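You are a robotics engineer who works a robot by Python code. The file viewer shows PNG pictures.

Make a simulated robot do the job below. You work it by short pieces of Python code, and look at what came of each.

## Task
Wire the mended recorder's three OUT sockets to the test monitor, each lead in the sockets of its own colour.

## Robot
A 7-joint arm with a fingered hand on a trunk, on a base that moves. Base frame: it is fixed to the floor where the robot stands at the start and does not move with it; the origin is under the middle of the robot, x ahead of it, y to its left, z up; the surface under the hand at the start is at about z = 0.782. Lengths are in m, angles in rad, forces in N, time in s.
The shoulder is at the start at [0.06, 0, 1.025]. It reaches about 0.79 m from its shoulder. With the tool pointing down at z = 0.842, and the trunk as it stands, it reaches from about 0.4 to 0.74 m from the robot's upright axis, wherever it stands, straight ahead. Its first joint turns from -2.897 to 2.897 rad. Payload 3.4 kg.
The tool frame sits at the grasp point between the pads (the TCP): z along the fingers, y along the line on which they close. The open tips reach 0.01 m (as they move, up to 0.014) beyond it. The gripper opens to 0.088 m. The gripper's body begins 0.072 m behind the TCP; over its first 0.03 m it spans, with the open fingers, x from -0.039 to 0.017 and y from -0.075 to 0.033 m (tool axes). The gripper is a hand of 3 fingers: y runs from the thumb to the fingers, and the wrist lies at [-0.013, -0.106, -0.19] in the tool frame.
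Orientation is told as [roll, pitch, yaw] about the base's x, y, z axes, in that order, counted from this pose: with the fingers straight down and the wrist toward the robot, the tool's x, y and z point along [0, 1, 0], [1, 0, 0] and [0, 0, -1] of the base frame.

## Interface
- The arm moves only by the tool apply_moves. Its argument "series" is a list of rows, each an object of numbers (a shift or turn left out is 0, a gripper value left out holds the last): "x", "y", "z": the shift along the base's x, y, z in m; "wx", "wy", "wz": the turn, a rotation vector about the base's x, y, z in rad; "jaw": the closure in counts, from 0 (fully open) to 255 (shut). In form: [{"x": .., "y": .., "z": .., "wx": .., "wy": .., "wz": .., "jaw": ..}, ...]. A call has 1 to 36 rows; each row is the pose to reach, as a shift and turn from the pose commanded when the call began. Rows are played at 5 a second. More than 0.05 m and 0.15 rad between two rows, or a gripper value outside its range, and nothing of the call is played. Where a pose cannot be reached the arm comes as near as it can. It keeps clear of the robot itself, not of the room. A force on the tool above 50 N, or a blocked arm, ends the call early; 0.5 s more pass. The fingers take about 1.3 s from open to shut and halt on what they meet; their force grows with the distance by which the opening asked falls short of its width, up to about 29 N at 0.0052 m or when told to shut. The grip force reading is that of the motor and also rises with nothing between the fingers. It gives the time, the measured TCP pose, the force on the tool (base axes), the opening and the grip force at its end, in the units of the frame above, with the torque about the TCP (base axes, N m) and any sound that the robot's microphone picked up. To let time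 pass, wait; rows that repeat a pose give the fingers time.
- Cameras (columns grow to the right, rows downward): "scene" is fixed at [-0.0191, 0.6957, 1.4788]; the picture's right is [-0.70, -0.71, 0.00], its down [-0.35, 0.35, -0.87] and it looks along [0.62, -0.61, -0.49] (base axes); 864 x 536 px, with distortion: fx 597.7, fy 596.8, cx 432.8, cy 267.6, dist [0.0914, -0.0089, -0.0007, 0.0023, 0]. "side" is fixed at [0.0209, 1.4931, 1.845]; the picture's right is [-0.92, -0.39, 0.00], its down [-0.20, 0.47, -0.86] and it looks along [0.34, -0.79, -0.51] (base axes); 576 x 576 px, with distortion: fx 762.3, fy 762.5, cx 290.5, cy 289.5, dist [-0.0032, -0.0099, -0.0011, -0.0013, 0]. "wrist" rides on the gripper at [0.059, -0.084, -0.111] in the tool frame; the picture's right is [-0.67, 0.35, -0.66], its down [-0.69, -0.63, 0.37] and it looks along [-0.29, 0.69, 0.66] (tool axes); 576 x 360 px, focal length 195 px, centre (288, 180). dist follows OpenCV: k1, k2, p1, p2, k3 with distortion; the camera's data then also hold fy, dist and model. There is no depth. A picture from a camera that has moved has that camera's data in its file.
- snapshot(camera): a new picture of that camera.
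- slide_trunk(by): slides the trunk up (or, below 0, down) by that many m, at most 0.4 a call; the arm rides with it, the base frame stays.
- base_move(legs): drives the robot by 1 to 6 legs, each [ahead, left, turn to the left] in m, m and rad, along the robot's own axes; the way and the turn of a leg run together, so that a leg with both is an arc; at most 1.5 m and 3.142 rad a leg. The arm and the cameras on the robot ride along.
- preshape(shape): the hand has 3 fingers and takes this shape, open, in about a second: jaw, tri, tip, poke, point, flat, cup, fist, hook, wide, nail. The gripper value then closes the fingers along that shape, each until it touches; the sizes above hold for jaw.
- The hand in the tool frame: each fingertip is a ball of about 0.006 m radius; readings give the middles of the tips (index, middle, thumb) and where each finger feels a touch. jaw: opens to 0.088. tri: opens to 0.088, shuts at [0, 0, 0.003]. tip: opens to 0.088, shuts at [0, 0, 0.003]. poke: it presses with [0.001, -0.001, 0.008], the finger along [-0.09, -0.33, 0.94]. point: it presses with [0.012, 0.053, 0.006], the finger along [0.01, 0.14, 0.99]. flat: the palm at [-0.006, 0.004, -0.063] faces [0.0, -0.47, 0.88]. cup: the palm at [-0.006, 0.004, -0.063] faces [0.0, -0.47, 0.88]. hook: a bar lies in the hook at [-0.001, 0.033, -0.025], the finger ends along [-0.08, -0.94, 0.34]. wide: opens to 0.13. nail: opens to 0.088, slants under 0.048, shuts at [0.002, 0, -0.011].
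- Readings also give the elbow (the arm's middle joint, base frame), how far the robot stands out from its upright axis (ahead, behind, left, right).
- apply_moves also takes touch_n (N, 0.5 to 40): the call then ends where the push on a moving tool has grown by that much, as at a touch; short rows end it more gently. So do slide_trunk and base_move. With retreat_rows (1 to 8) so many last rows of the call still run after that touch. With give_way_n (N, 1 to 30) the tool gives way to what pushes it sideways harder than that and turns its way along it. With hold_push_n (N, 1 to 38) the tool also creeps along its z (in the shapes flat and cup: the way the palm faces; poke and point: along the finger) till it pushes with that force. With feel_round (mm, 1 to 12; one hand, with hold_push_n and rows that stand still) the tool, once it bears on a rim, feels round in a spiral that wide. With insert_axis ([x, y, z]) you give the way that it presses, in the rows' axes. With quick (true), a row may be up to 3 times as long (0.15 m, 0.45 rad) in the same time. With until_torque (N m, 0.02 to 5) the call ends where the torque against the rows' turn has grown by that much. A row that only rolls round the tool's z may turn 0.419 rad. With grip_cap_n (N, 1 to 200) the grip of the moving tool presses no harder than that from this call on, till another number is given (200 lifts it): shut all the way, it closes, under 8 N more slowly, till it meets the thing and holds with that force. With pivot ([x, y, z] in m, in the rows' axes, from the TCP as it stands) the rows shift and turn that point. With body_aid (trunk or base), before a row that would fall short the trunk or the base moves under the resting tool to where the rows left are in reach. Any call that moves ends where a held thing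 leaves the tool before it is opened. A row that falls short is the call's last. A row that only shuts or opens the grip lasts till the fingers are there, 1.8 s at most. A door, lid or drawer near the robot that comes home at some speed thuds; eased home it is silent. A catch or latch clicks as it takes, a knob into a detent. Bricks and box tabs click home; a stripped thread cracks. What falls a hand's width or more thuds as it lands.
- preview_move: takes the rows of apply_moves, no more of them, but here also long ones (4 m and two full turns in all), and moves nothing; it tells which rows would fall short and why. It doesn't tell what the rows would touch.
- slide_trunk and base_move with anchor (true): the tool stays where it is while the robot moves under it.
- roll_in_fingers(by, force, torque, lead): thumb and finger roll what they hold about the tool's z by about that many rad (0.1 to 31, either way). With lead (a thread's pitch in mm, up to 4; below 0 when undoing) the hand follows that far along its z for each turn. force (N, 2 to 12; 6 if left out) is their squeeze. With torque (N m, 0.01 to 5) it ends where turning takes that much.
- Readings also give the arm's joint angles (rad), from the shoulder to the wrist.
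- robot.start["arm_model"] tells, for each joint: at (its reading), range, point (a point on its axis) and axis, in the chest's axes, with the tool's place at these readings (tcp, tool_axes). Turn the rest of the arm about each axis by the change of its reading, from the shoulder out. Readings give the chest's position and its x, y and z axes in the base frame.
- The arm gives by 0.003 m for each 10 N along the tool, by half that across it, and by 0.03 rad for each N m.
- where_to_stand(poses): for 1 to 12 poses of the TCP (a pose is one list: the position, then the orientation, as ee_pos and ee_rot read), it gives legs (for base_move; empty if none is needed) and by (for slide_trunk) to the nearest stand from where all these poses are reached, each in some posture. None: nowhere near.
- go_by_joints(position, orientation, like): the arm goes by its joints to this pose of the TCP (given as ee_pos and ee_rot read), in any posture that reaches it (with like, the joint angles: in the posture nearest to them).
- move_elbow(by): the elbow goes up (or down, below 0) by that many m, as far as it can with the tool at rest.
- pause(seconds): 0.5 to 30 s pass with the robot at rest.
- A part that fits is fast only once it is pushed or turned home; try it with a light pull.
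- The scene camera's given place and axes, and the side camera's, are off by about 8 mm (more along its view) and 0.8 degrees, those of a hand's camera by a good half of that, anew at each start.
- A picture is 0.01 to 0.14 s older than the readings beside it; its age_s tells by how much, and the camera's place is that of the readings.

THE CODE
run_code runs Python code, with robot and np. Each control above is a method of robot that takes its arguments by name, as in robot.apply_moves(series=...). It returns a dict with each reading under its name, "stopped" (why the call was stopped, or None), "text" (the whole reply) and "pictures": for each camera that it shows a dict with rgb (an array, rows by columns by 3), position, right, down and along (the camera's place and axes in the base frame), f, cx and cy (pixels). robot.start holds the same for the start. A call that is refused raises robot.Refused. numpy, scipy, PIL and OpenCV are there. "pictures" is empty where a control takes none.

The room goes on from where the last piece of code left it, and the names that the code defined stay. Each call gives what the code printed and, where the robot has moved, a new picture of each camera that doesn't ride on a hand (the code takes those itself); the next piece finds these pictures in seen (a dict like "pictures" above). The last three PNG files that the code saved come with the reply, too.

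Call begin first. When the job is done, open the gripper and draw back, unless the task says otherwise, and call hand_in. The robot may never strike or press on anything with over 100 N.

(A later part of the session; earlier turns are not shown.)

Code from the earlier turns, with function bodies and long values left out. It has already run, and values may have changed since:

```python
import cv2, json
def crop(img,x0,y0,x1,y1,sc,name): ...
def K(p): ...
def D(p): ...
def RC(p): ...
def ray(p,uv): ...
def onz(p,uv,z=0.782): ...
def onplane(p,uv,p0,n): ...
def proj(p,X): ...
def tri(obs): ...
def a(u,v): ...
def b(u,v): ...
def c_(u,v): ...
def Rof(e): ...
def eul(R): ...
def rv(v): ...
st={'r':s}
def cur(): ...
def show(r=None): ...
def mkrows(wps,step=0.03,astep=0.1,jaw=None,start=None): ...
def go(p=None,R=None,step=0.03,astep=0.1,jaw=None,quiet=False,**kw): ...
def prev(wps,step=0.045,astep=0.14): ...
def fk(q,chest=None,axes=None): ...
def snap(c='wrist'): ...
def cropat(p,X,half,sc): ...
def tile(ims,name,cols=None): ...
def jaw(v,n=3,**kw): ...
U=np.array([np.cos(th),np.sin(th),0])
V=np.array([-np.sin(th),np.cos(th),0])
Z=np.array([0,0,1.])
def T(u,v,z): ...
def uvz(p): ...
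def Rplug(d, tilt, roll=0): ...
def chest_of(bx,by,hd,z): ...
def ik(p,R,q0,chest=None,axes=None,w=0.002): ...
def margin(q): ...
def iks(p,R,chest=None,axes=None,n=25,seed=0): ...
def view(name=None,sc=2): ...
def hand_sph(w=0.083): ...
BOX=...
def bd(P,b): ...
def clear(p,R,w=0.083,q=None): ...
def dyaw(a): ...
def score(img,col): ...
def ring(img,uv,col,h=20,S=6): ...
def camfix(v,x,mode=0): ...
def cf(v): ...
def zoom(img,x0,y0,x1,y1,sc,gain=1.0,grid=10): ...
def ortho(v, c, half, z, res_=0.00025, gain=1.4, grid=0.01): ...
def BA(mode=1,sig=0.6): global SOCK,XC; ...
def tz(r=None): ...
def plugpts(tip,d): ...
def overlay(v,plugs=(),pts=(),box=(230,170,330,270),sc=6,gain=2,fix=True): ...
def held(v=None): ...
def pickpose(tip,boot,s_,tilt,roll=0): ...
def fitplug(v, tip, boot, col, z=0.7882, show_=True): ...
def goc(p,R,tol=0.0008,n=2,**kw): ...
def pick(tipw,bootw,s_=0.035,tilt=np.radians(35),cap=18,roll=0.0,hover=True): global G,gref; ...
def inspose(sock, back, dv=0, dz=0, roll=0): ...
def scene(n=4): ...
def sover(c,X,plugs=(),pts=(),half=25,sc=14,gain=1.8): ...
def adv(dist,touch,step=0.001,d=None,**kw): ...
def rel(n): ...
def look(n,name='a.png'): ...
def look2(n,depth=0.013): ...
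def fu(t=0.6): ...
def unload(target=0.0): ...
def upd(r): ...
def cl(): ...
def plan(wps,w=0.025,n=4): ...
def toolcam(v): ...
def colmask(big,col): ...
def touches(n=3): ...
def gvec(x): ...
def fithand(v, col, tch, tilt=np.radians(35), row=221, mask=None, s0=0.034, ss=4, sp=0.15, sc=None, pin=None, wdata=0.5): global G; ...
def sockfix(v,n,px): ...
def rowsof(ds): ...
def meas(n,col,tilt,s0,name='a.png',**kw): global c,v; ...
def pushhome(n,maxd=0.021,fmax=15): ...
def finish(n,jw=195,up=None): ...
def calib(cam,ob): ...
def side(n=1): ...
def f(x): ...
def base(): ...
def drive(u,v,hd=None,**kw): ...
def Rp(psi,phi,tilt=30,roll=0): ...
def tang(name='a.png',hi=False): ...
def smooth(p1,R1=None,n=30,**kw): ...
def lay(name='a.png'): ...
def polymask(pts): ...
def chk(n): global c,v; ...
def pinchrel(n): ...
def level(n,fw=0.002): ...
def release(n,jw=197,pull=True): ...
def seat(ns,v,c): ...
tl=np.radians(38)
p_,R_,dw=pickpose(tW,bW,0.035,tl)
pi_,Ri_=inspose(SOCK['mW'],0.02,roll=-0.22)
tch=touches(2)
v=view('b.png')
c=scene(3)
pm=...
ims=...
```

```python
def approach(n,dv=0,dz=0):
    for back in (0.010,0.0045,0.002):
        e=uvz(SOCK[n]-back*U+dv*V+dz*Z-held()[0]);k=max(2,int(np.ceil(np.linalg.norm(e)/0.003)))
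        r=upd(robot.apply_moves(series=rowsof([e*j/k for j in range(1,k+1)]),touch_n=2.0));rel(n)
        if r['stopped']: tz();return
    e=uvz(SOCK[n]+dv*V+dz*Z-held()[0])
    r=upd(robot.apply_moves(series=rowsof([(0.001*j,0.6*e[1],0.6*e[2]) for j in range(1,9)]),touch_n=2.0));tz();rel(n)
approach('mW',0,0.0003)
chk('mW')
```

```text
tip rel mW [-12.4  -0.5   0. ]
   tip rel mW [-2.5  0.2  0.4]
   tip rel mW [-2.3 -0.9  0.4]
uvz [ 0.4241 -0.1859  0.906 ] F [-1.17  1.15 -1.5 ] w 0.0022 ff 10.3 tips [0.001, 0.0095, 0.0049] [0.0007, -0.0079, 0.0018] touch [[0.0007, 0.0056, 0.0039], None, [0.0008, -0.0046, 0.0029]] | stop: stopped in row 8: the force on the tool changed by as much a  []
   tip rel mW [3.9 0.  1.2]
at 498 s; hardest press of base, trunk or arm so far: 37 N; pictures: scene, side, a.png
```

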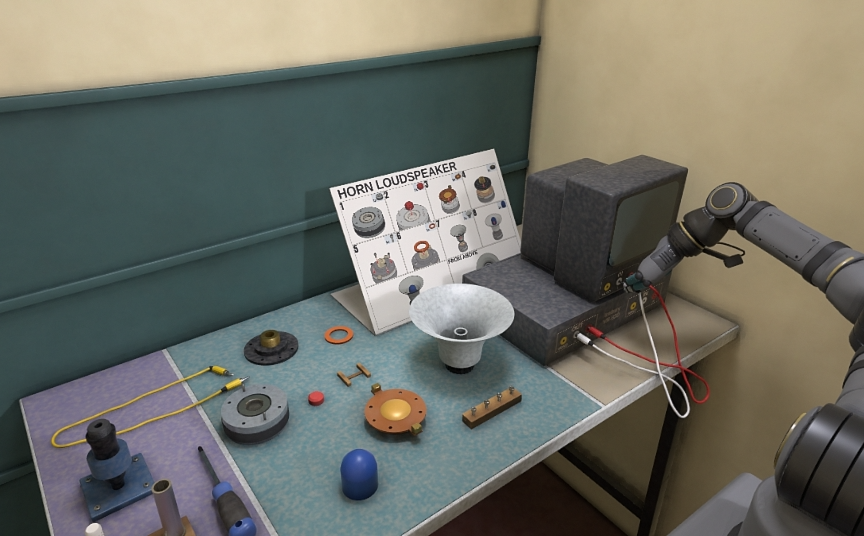

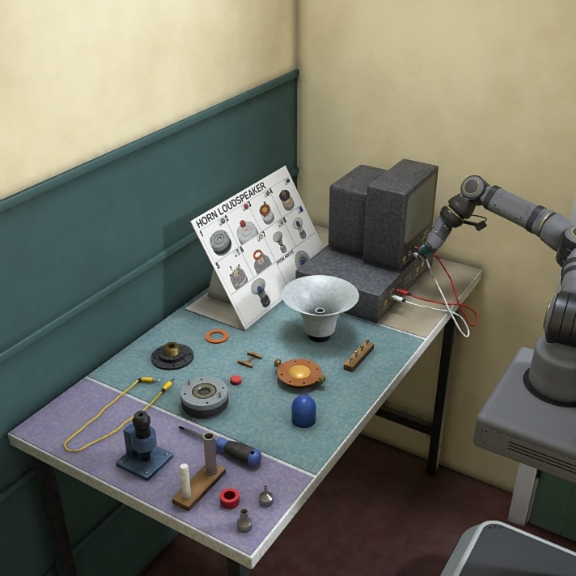

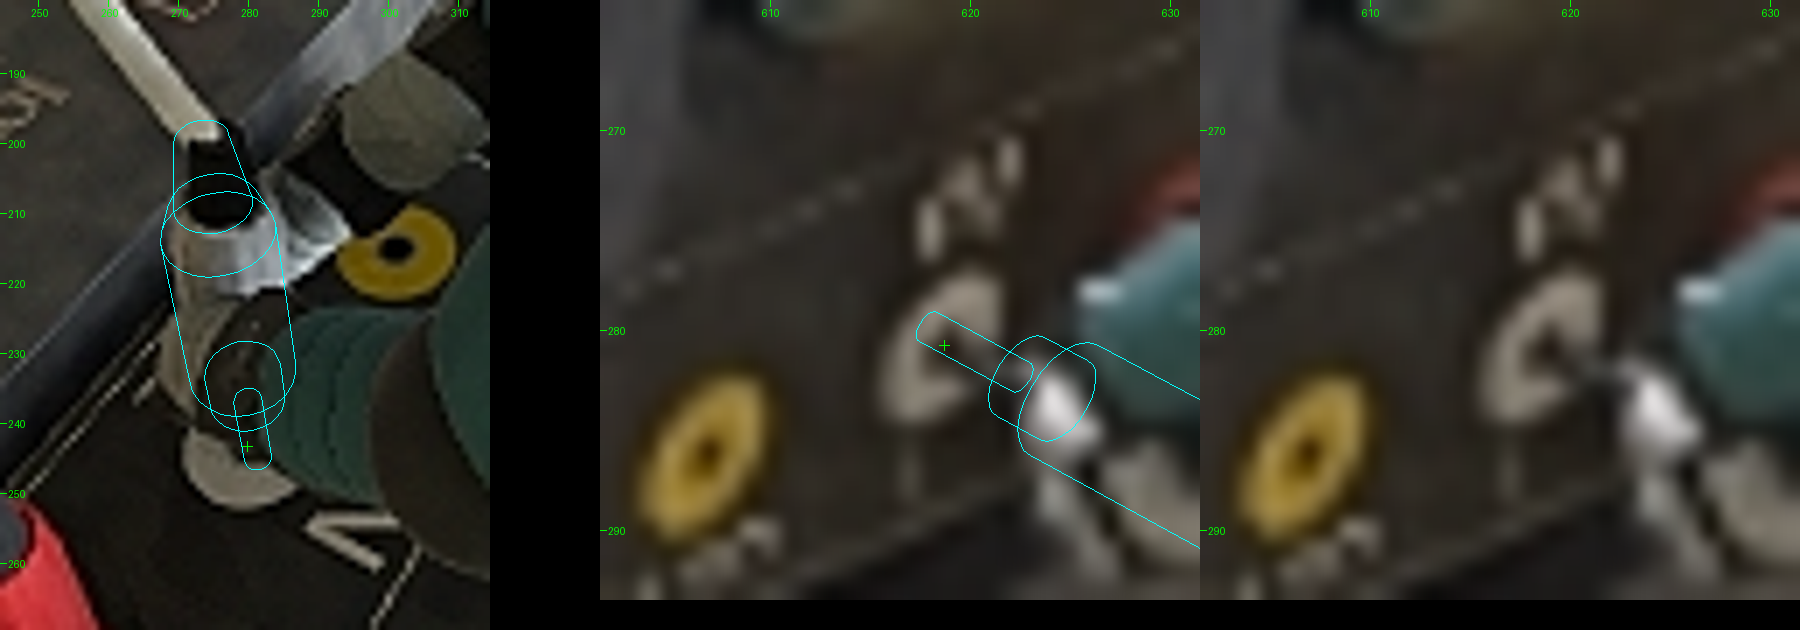

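```python
def pushhome(n,maxd=0.021,fmax=15):
    for i in range(8):
        dep=(held()[0]-SOCK[n])@U;F=fu(0.5);e=pinchrel(n)
        print('   depth',round(dep*1000,1),'F',F.round(1),'pinch',(e*1000).round(1))
        if dep>maxd or -F[0]>fmax: print('   no snap');return False
        k=5 if dep<0.007 else 4
        r=upd(robot.apply_moves(series=rowsof([(0.001*j,-0.5*e[1]*min(1,j/2),(-0.5*(e[2]+0.0005))*min(1,j/2)) for j in range(1,k+1)]),touch_n=float(np.clip(fmax+F[0],4,12))))
        if 'heard' in r['text']: tz();rel(n);return True
    return False
ok=pushhome('mW');cl()
tile(look2('mW'),'a.png')
```

```text
depth 3.9 F [-0.9 -0.4  0.4] pinch [-26.8   2.    1. ]
   depth 6.6 F [-3.2  0.9 -0.2] pinch [-24.    1.9   0.6]
   depth 9.5 F [-8.1  1.8 -0.4] pinch [-21.    0.5   1.3]
  !! heard: snap
uvz [ 0.4344 -0.1881  0.9038] F [-8.71  2.3   0.3 ] w 0.0025 ff 18.0 tips [0.001, 0.0083, 0.0043] [0.001, -0.0091, 0.0019] touch [[0.0006, 0.0058, 0.0043], None, [0.0008, -0.0052, 0.0016]] | stop:   ['heard: snap']
   tip rel mW [14.2 -2.  -1.2]
  clear {'rec': (0.03, 0), 'mon': (0.008, 1), 'door': (0.052, 20)} q [1.417, 1.484, 1.634, 1.103, -0.878, 1.325, -2.243] elbow [ 0.046 -0.129  1.052]
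at 503 s; hardest press of base, trunk or arm so far: 37 N; pictures: scene, side, a.png
```

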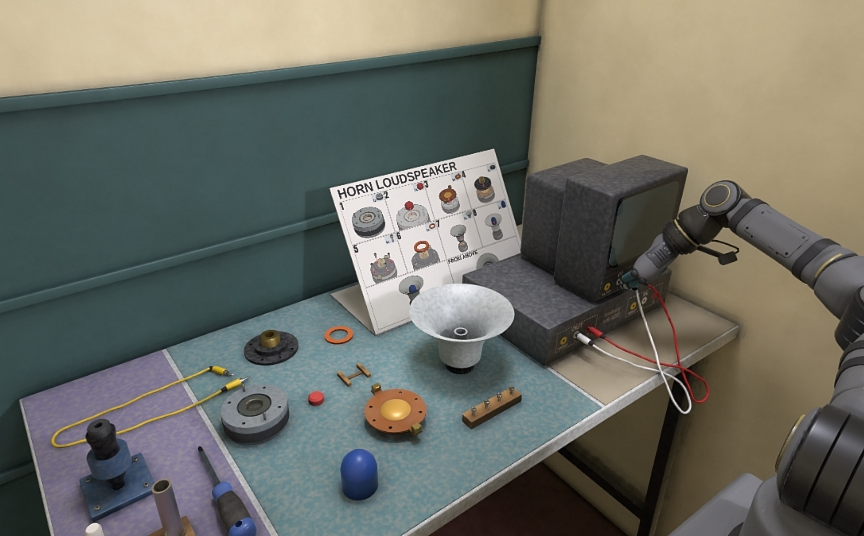

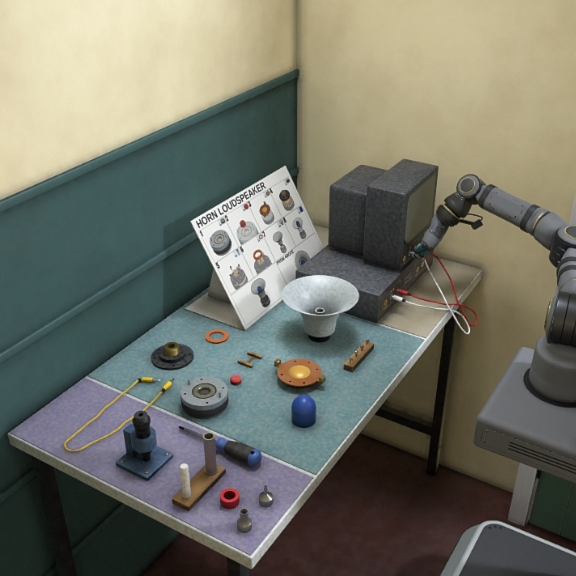

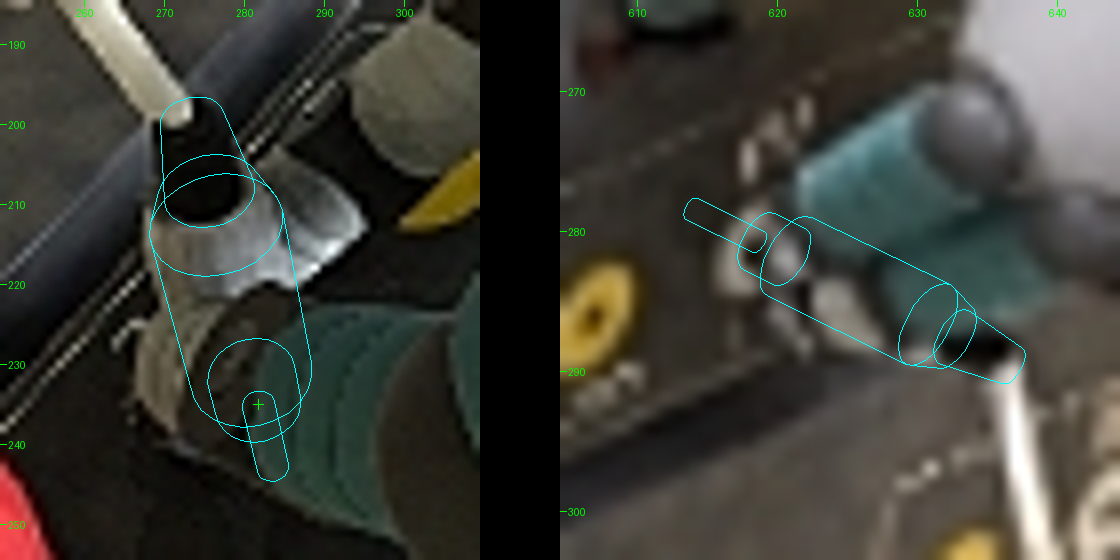

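```python
release('mW');cl()
plan([(T(0.36,-0.09,0.99),Rplug(dyaw(-0.8),0.35,-0.15))])
smooth(T(0.36,-0.09,0.99),Rplug(dyaw(-0.8),0.35,-0.15),n=16);tz();cl()
jaw(180,2)
v=view('b.png');c=scene(3);seat(['oW','mW','mR'],v,c)
```

```text
unloaded 0.044013734974463724 [ 0.4335 -0.1874  0.9034]
unloaded 2.25747684164296 [ 0.4333 -0.1874  0.9044]
   tip rel mW [13.1 -1.5 -0.4]
uvz [ 0.432  -0.1886  0.9039] F [ 0.44  0.13 -0.06] w 0.019 ff 0.0 tips [0.0008, 0.0164, 0.0032] [0.0, -0.0165, 0.0033] touch None | stop:   []
uvz [ 0.4086 -0.183   0.9288] F [-0.48  0.54  0.2 ] w 0.019 ff 0.1 tips [0.0008, 0.0164, 0.0032] [0.0, -0.0165, 0.0033] touch None | stop:   []
  clear {'mon': (0.033, 1), 'door': (0.045, 20)} q [1.539, 1.435, 1.662, 1.257, -0.843, 1.323, -2.189] elbow [ 0.017 -0.134  1.064]
  plan q [ 1.84  0.8   1.62  1.83 -0.59  0.87 -1.06] err 0.0 margin 0.73 elbow [-0.04 -0.06  1.21]
  plan clear {'mon': (0.043, 0), 'door': (0.059, 20)}
uvz [ 0.3614 -0.0896  0.9919] F [-0.55  0.33  0.2 ] w 0.019 ff 0.1 tips [0.0008, 0.0164, 0.0032] [0.0, -0.0165, 0.0033] touch None | stop:   []
  clear {} q [1.812, 0.958, 1.709, 1.829, -0.799, 0.962, -0.92] elbow [-0.044 -0.092  1.182]
at 521 s; hardest press of base, trunk or arm so far: 37 N; pictures: scene, side, b.png, a.png
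```

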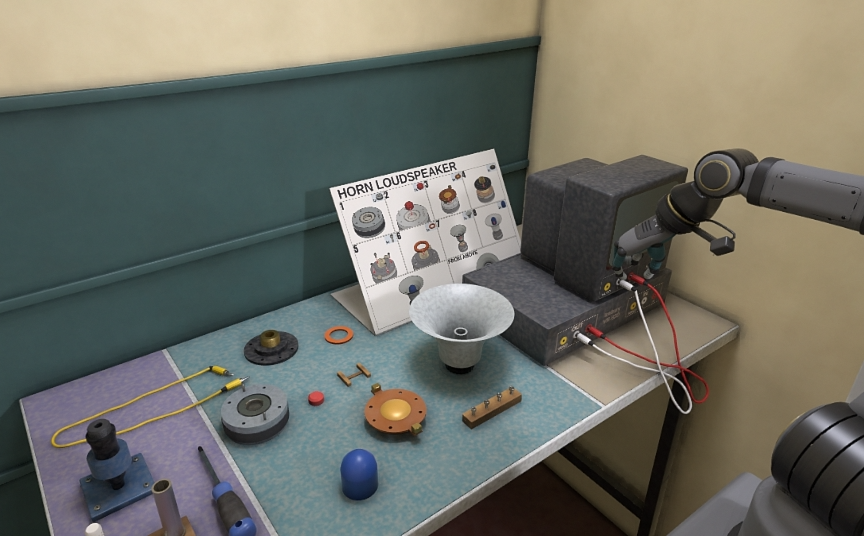

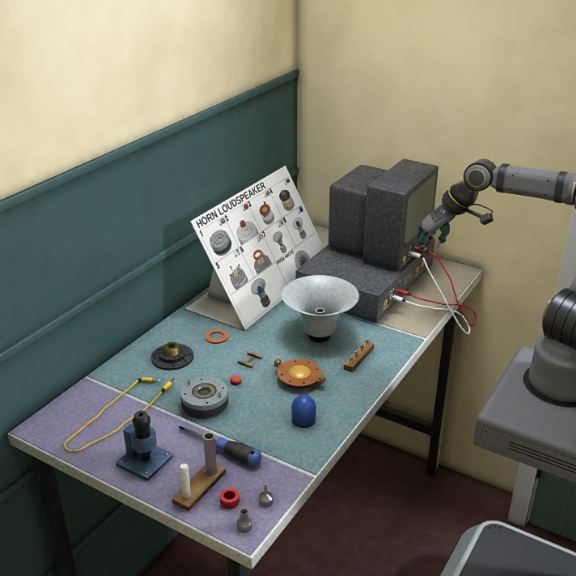

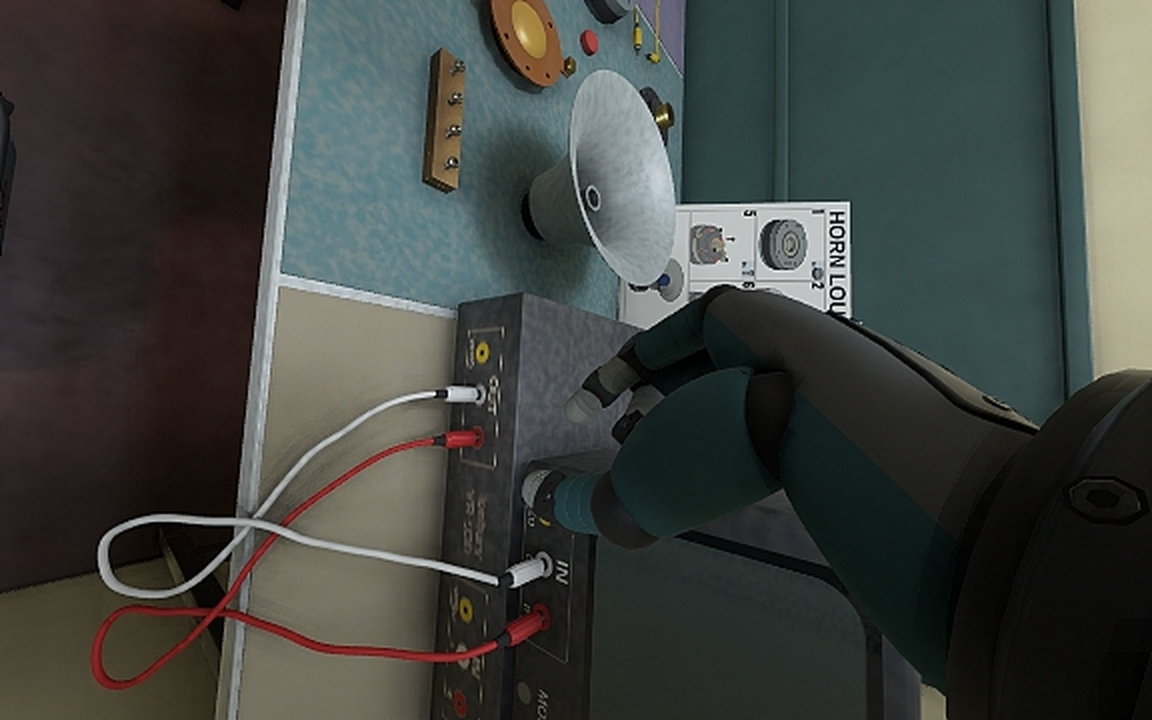

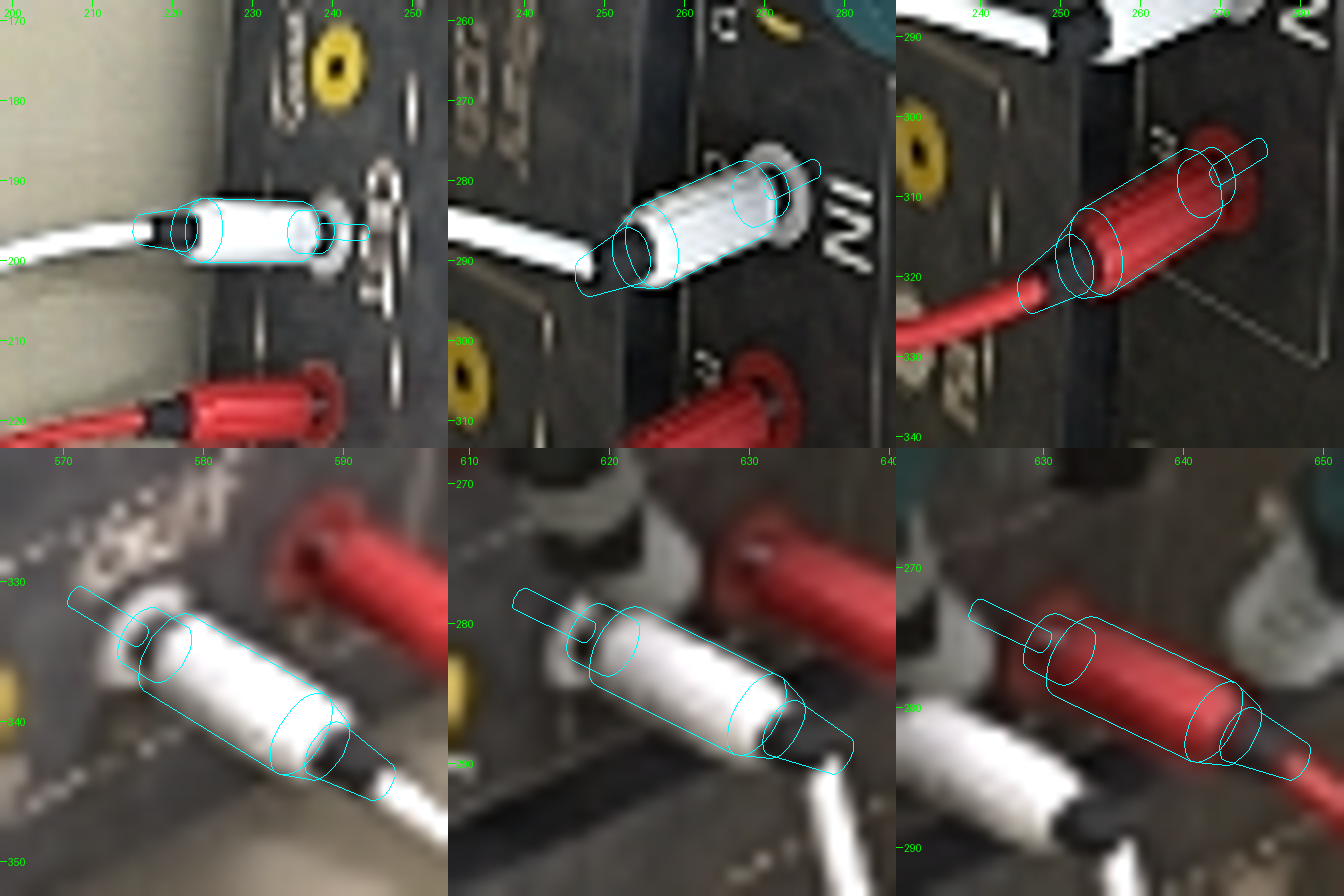

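```python
print(BOX)
c=scene(2);d=side()
from PIL import Image
Image.fromarray(cv2.resize(c['rgb'].astype(np.uint8),None,fx=1.6,fy=1.6,interpolation=cv2.INTER_CUBIC)).save('a.png')
Image.fromarray(cv2.resize(d['rgb'].astype(np.uint8),None,fx=1.8,fy=1.8,interpolation=cv2.INTER_CUBIC)).save('b.png')
```

```text
{'table': ((0.314, -0.45, 0.74), (0.94, 0.76, 0.782)), 'rec': ((0.446, -0.4, 0.78), (0.72, 0.008, 0.865)), 'mon': ((0.45, -0.37, 0.865), (0.69, -0.125, 1.1)), 'wallR': ((-1, -1, 0), (2, -0.417, 3)), 'wallB': ((0.94, -1, 0), (2, 2, 3)), 'horn': ((0.45, 0.025, 0.88), (0.645, 0.22, 0.925)), 'door': ((-1.2, -1, 0), (0.095, -0.298, 2.2)), 'vise': ((0.565, 0.635, 0.78), (0.68, 0.745, 0.915)), 'tubes': ((0.465, 0.61, 0.78), (0.52, 0.74, 0.885)), 'magnet': ((0.575, 0.42, 0.78), (0.685, 0.53, 0.835)), 'brass': ((0.745, 0.325, 0.78), (0.85, 0.43, 0.825)), 'blue': ((0.395, 0.38, 0.78), (0.455, 0.435, 0.845)), 'strip': ((0.407, 0.094, 0.78), (0.436, 0.215, 0.812)), 'poster': ((0.7, -0.25, 0.78), (0.94, 0.22, 1.11))}
at 521 s; hardest press of base, trunk or arm so far: 37 N; pictures: a.png, b.png
```

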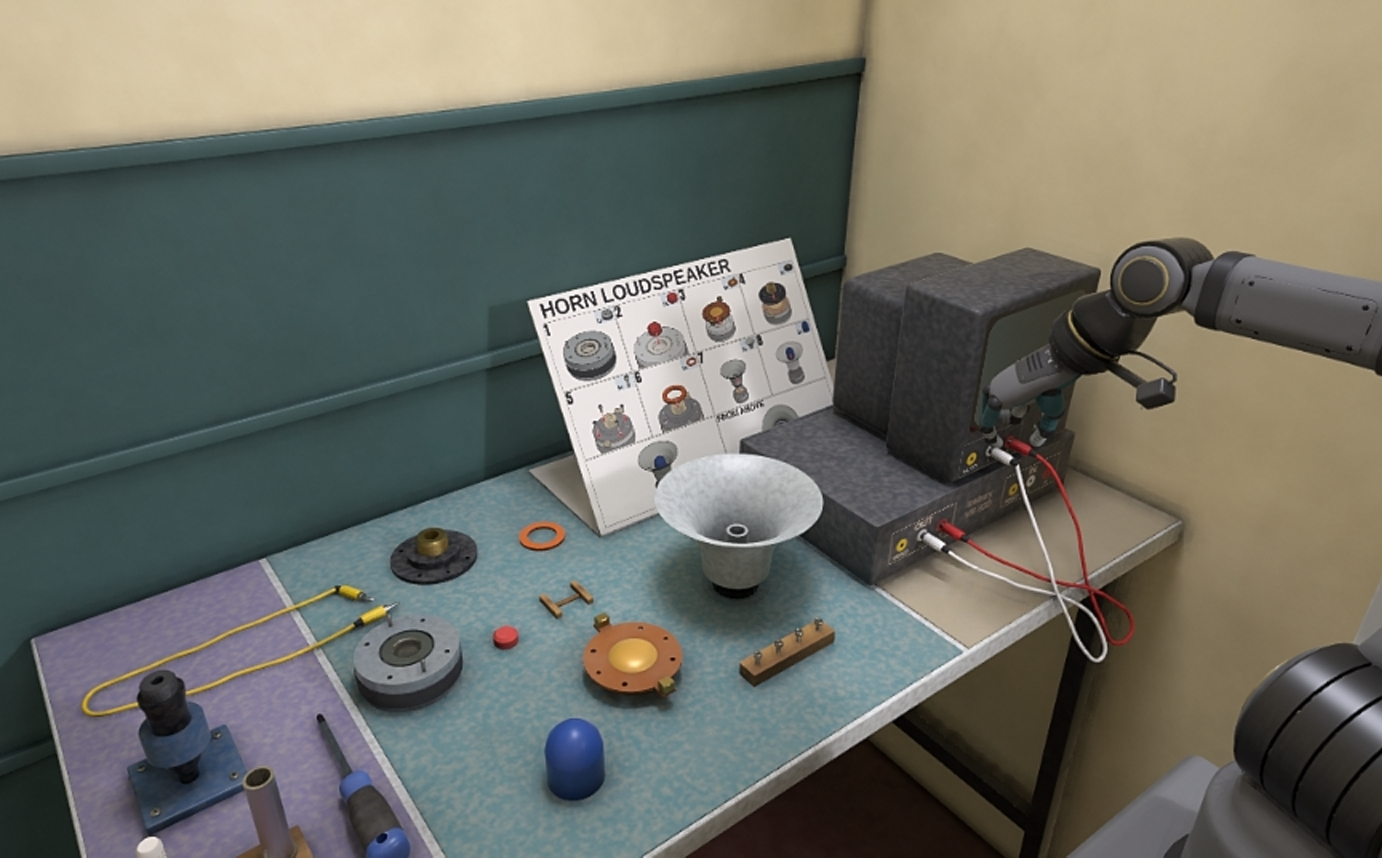

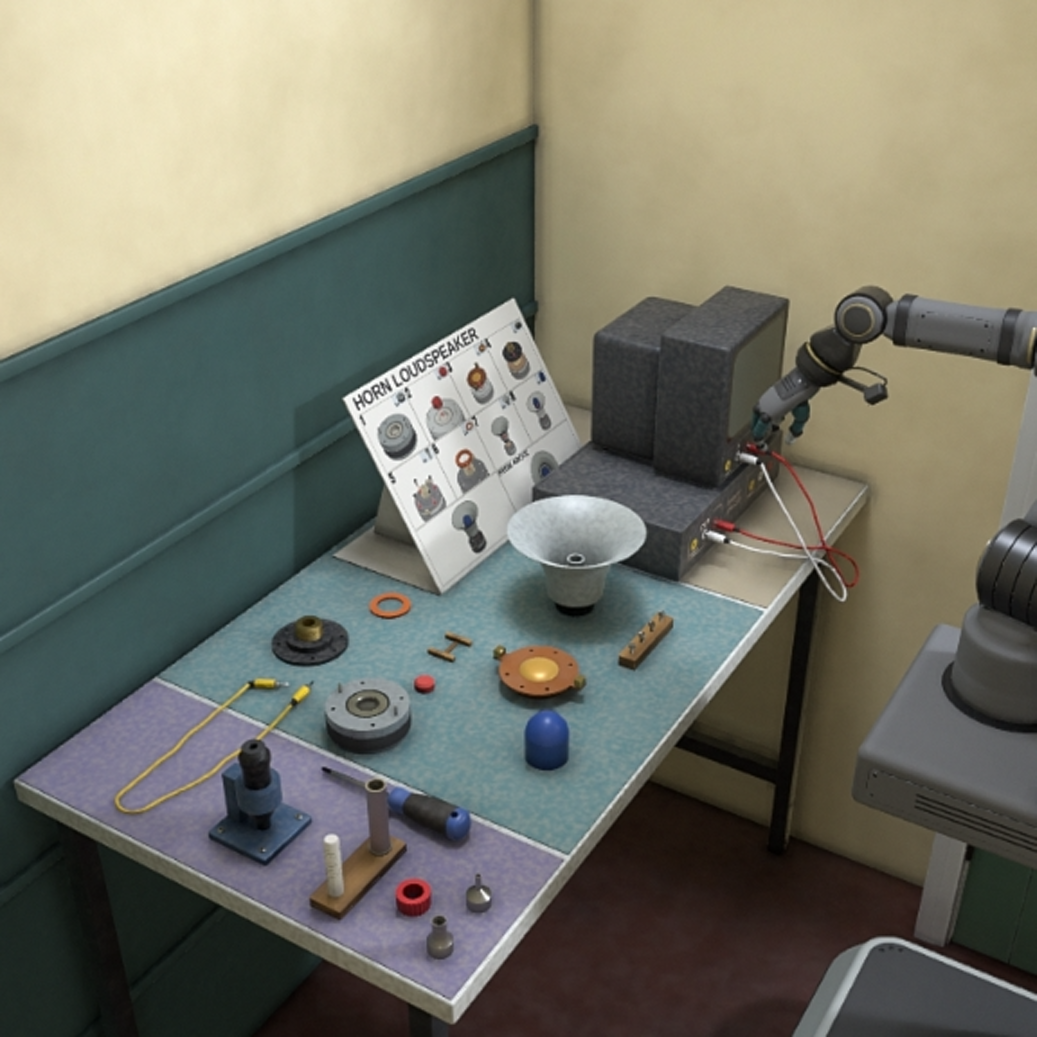

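```python
plan([(T(0.33,-0.03,1.08),None),(T(0.33,0.03,1.14),Rplug(-V,0.2))])
go(T(0.33,-0.03,1.08),None,quiet=True);tz()
go(T(0.33,0.03,1.14),Rplug(-V,0.2),quiet=True);tz();cl()
drive(-0.06,0.41,touch_n=10);cl()
drive(0.055,0.41,touch_n=10);cl();tz()
```

```text
plan q [ 2.    0.79  2.02  1.86 -0.59  1.09 -0.85] err 0.0 margin 0.54 elbow [-0.07 -0.05  1.22]
  plan q [ 1.93  0.76  2.3   1.87 -0.96  1.26  0.34] err 0.0001 margin 0.27 elbow [-0.06 -0.04  1.23]
  plan clear {}
uvz [ 0.3296 -0.0292  1.0822] F [-0.17  0.48 -0.3 ] w 0.0236 ff 0.0 tips [0.0001, 0.0189, 0.0044] [-0.0002, -0.019, 0.0028] touch None | stop:   []
uvz [0.3291 0.0303 1.1368] F [ 0.25  0.34 -0.3 ] w 0.0236 ff 0.0 tips [0.0001, 0.0189, 0.0044] [-0.0002, -0.019, 0.0028] touch None | stop:   []
  clear {} q [2.272, 0.546, 2.396, 1.88, -0.653, 1.061, 0.152] elbow [-0.079  0.023  1.262]
  base [-0.056  0.408] -0.149 chest [-0.058  0.408  1.025] stop None
  clear {} q [2.271, 0.545, 2.393, 1.878, -0.653, 1.061, 0.148] elbow [-0.055  0.309  1.261]
  base [0.054 0.412] -0.151 chest [0.051 0.411 1.026] stop None
  clear {} q [2.271, 0.545, 2.393, 1.878, -0.653, 1.061, 0.148] elbow [0.054 0.31  1.262]
uvz [0.466  0.3186 1.1377] F [0.24 0.44 0.5 ] w 0.0236 ff 0.2 tips [0.0001, 0.0189, 0.0044] [-0.0002, -0.019, 0.0028] touch None | stop:   []
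at 534 s; hardest press of base, trunk or arm so far: 37 N; pictures: scene, side
```

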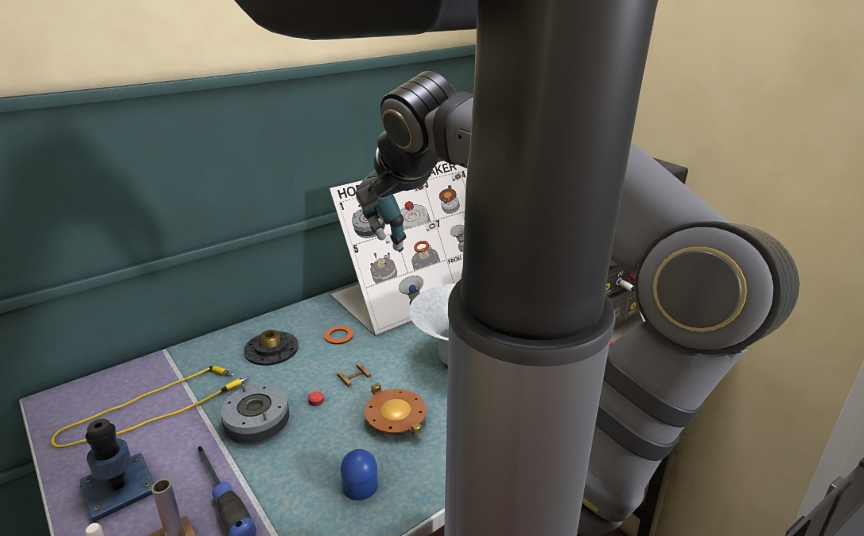

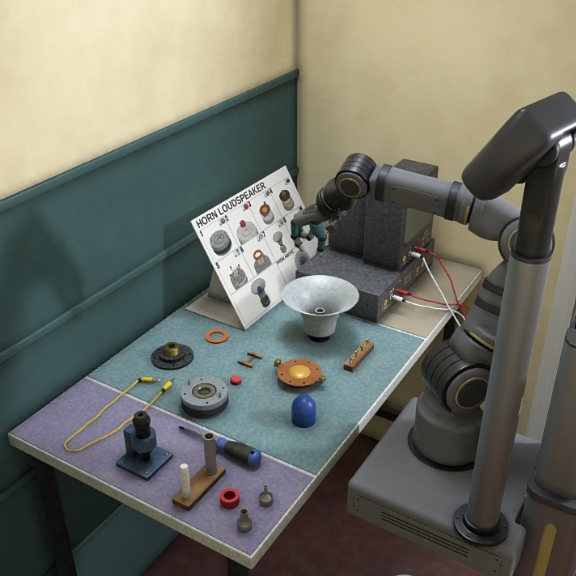

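```python
tipY=T(0.751,0.440,0.7882);bootY=T(0.744,0.492,0.7882)
p_,R_,dY=pickpose(tipY,bootY,0.0335,np.radians(30))
wps=[(T(0.60,0.42,1.08),Rplug(dY,0.3)),(p_+[0,0,0.14],Rplug(dY,0.35)),(p_+[0,0,0.07],Rplug(dY,0.35)),(p_+[0,0,0.03],R_),(p_,R_)]
plan(wps)
print(robot.preview_move(series=mkrows(wps,0.05,0.15))['text'][:600])
```

```text
plan q [ 1.03  0.47  1.47  1.6  -0.99  0.99  0.4 ] err 0.0 margin 0.97 elbow [0.2  0.32 1.26]
  plan q [ 0.23  1.08  0.95  0.96 -1.42  0.97  0.49] err 0.0 margin 0.92 elbow [0.35 0.38 1.13]
  plan q [ 0.2   1.14  0.83  1.02 -1.48  0.84  0.62] err 0.0 margin 0.91 elbow [0.36 0.38 1.11]
  plan q [ 0.06  1.2   0.64  0.98 -1.58  0.85  0.74] err 0.0 margin 0.86 elbow [0.37 0.41 1.09]
  plan q [ 0.01  1.24  0.55  0.96 -1.56  0.79  0.79] err 0.0 margin 0.82 elbow [0.37 0.42 1.08]
  plan clear {'magnet': (0.014, 5), 'brass': (0.037, 1), 'table': (-0.002, 0), 'vise': (0.04, 9)}
every row is in reach
fingertips at the last pose, as now bent (base frame): [[0.824, 0.362, 0.784], [0.802, 0.377, 0.825], [0.786, 0.362, 0.785]]
at 534 s; hardest press of base, trunk or arm so far: 37 N; pictures: scene, side
```

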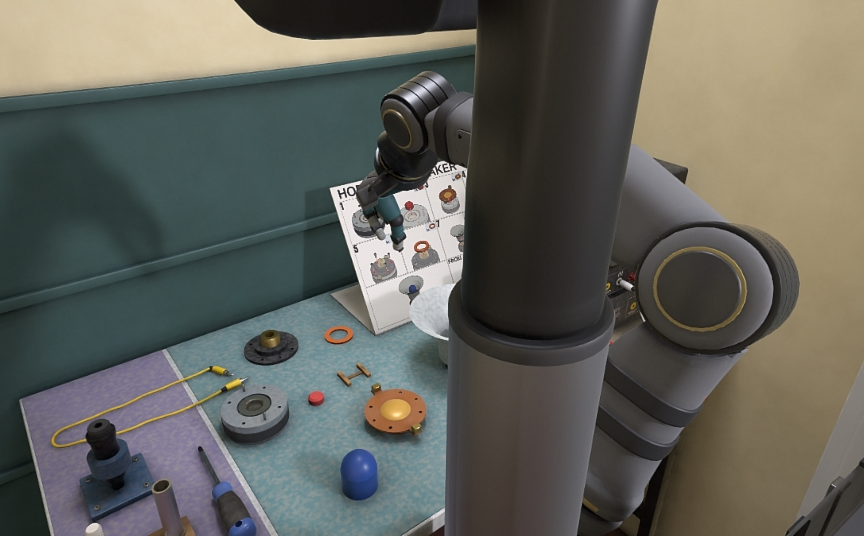

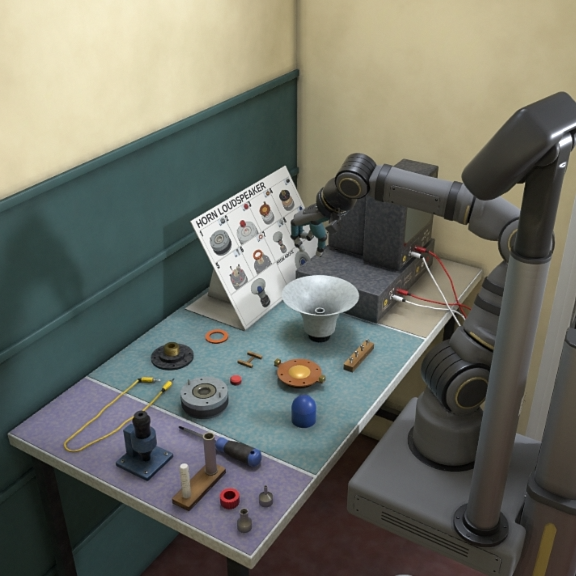

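```python
drive(0.085,0.41,touch_n=10)
for w_ in wps[:3]:
    r=go(*w_,quiet=True);tz();cl()
    if r['stopped']: break
v=view('b.png')
tipY,bootY=fitplug(v,tipY,bootY,'Y');print(uvz(tipY),uvz(bootY))
dY=(tipY-bootY)/0.053
m=proj(cf(v),(tipY+bootY)/2)[0].astype(int)
tile([overlay(v,[(tipY,dY)],box=(m[0]-45,m[1]-45,m[0]+45,m[1]+45),sc=7,gain=1.3),ortho(cf(v),(0.76,0.48),0.08,0.7882)],'a.png')
```

```text
base [0.083 0.408] -0.147 chest [0.082 0.409 1.025] stop None
uvz [0.5996 0.4179 1.0797] F [-0.01  0.1   0.4 ] w 0.0236 ff 0.0 tips [0.0001, 0.0189, 0.0044] [-0.0002, -0.019, 0.0028] touch None | stop:   []
  clear {} q [1.97, -0.023, 2.077, 1.733, -0.302, 0.75, 0.03] elbow [0.178 0.417 1.284]
uvz [0.7485 0.4751 0.9299] F [-0.3  -0.04  0.1 ] w 0.0236 ff 0.1 tips [0.0001, 0.0189, 0.0044] [-0.0002, -0.019, 0.0028] touch None | stop:   []
  clear {} q [2.409, -0.951, 2.197, 1.199, 0.614, 0.623, -0.339] elbow [0.328 0.536 1.162]
uvz [0.746  0.4709 0.8553] F [-0.13  0.18 -0.5 ] w 0.0236 ff 0.0 tips [0.0001, 0.0189, 0.0044] [-0.0002, -0.019, 0.0028] touch None | stop:   []
  clear {'magnet': (0.041, 1), 'brass': (0.043, 1)} q [2.403, -1.068, 2.225, 1.267, 0.733, 0.483, -0.391] elbow [0.339 0.548 1.132]
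[0.7455 0.4436 0.7882] [0.7377 0.496  0.7882]
at 541 s; hardest press of base, trunk or arm so far: 37 N; pictures: scene, side, b.png, a.png
```

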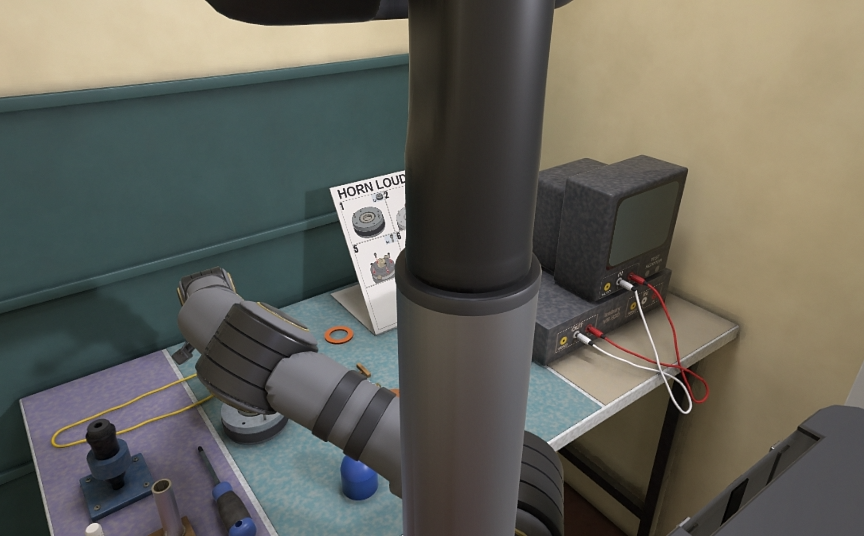

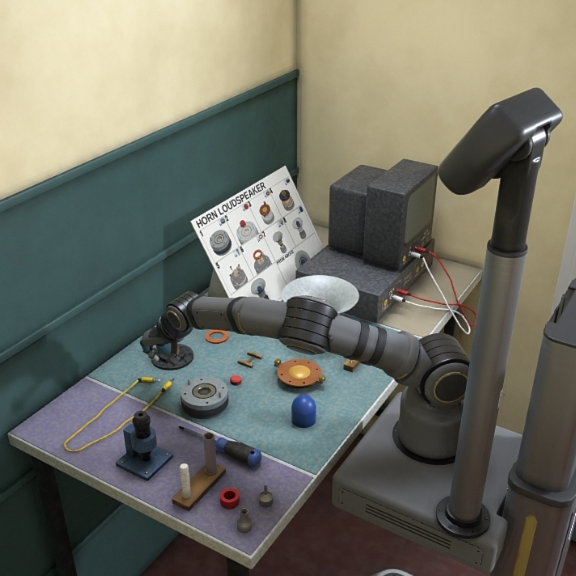

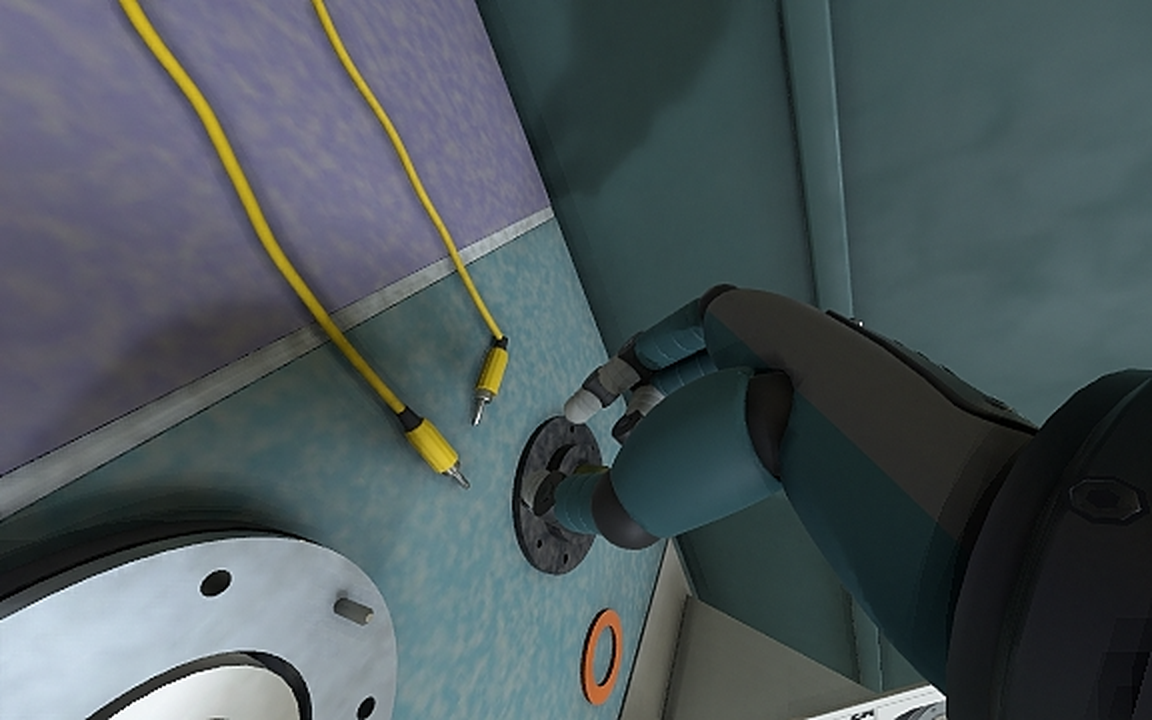

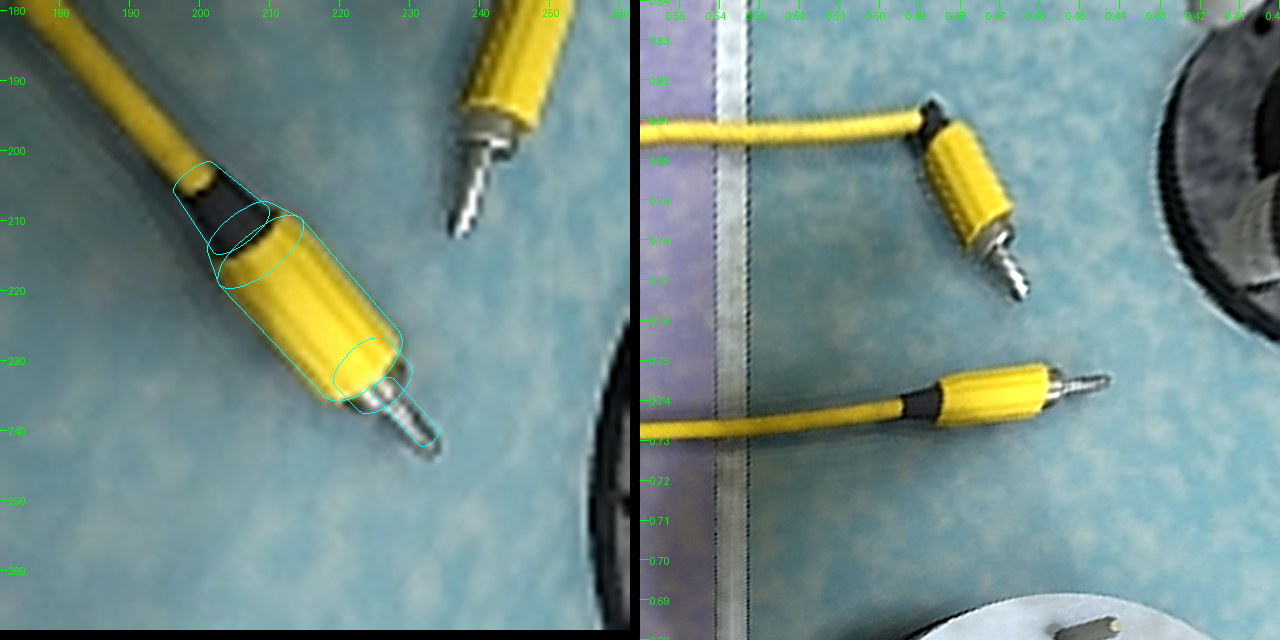

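```python
pA=T(0.68,0.46,1.03);RA=Rplug(dY,0.35)
go(T(0.72,0.47,0.96),RA,quiet=True);go(pA,RA,quiet=True);cl()
qn,e=ik(pA,RA,np.array([0.3,0.7,0.6,1.3,-1.2,0.8,0.6]));print(qn.round(2),e,uvz(fk(qn)[0][3]))
q0=np.array(st['r']['joint angles'])
for t in np.linspace(0,1,9):
    P,Rq=fk(q0+(qn-q0)*t);print(uvz(P[-1]).round(3),uvz(P[3]).round(2),clear(P[-1],Rq,0.025,q0+(qn-q0)*t))
```

```text
clear {} q [2.114, -0.674, 1.922, 1.45, 0.553, 0.73, -0.419] elbow [0.259 0.537 1.224]
[ 0.39  0.47  0.81  1.46 -0.94  0.86  0.45] 1.4736967335642609e-05 [0.2803 0.379  1.2477]
[0.683 0.461 1.03 ] [0.26 0.54 1.22] {}
[0.664 0.482 1.106] [0.22 0.53 1.25] {}
[0.643 0.486 1.164] [0.19 0.51 1.27] {}
[0.628 0.475 1.199] [0.17 0.47 1.28] {}
[0.625 0.458 1.209] [0.17 0.44 1.29] {}
[0.633 0.442 1.193] [0.18 0.41 1.29] {}
[0.649 0.435 1.154] [0.21 0.38 1.28] {}
[0.667 0.441 1.098] [0.24 0.37 1.27] {}
[0.68 0.46 1.03] [0.28 0.38 1.25] {}
at 543 s; hardest press of base, trunk or arm so far: 37 N; pictures: scene, side
```

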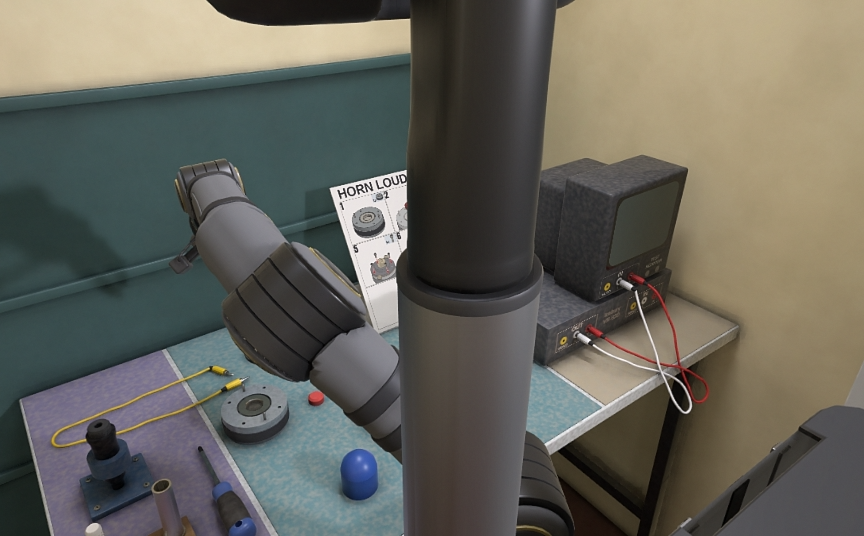

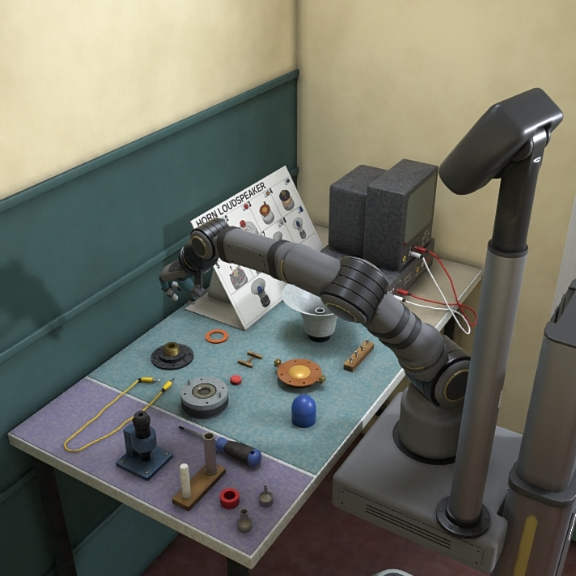

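```python
r=upd(robot.go_by_joints(position=list(map(float,pA)),orientation=list(map(float,eul(RA))),like=list(map(float,qn))));tz();cl()
p_,R_,dY=pickpose(tipY,bootY,0.0335,np.radians(30))
go(p_+[0,0,0.14],Rplug(dY,0.35),quiet=True);cl()
goc(p_+[0,0,0.04],R_,step=0.02);tz();cl()
v=view('b.png')
tipY,bootY=fitplug(v,tipY,bootY,'Y');print(uvz(tipY),uvz(bootY))
dY=(tipY-bootY)/0.053
m=proj(cf(v),(tipY+bootY)/2)[0].astype(int)
tile([overlay(v,[(tipY,dY)],box=(m[0]-45,m[1]-45,m[0]+45,m[1]+45),sc=7,gain=1.3),ortho(cf(v),(0.76,0.48),0.08,0.7882)],'a.png')
p_,R_,dY=pickpose(tipY,bootY,0.0335,np.radians(30));plan([(p_,R_)])
```

```text
uvz [0.6787 0.4589 1.0306] F [-0.17  0.48  0.9 ] w 0.0236 ff 0.0 tips [0.0001, 0.0189, 0.0044] [-0.0002, -0.019, 0.0028] touch None | stop:   []
  clear {} q [0.374, 0.461, 0.78, 1.457, -0.92, 0.857, 0.431] elbow [0.28  0.379 1.246]
  clear {} q [0.157, 0.784, 0.606, 1.264, -1.126, 0.77, 0.578] elbow [0.345 0.391 1.188]
uvz [0.7404 0.4761 0.8292] F [ 0.47 -0.44 -0.8 ] w 0.0236 ff 0.0 tips [0.0001, 0.0189, 0.0044] [-0.0002, -0.019, 0.0028] touch None | stop:   []
  clear {'table': (0.039, 0), 'vise': (0.038, 9), 'magnet': (0.023, 3), 'brass': (0.041, 0)} q [-0.054, 0.956, 0.356, 1.276, -1.412, 0.71, 0.887] elbow [0.374 0.431 1.148]
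[0.7466 0.4411 0.7882] [0.7386 0.4935 0.7882]
  plan q [-0.09  1.04  0.29  1.26 -1.47  0.65  0.99] err 0.0 margin 1.02 elbow [0.38 0.44 1.13]
  plan clear {'table': (-0.002, 0), 'vise': (0.039, 9), 'magnet': (0.008, 5), 'brass': (0.039, 1)}
at 550 s; hardest press of base, trunk or arm so far: 37 N; pictures: scene, side, b.png, a.png
```

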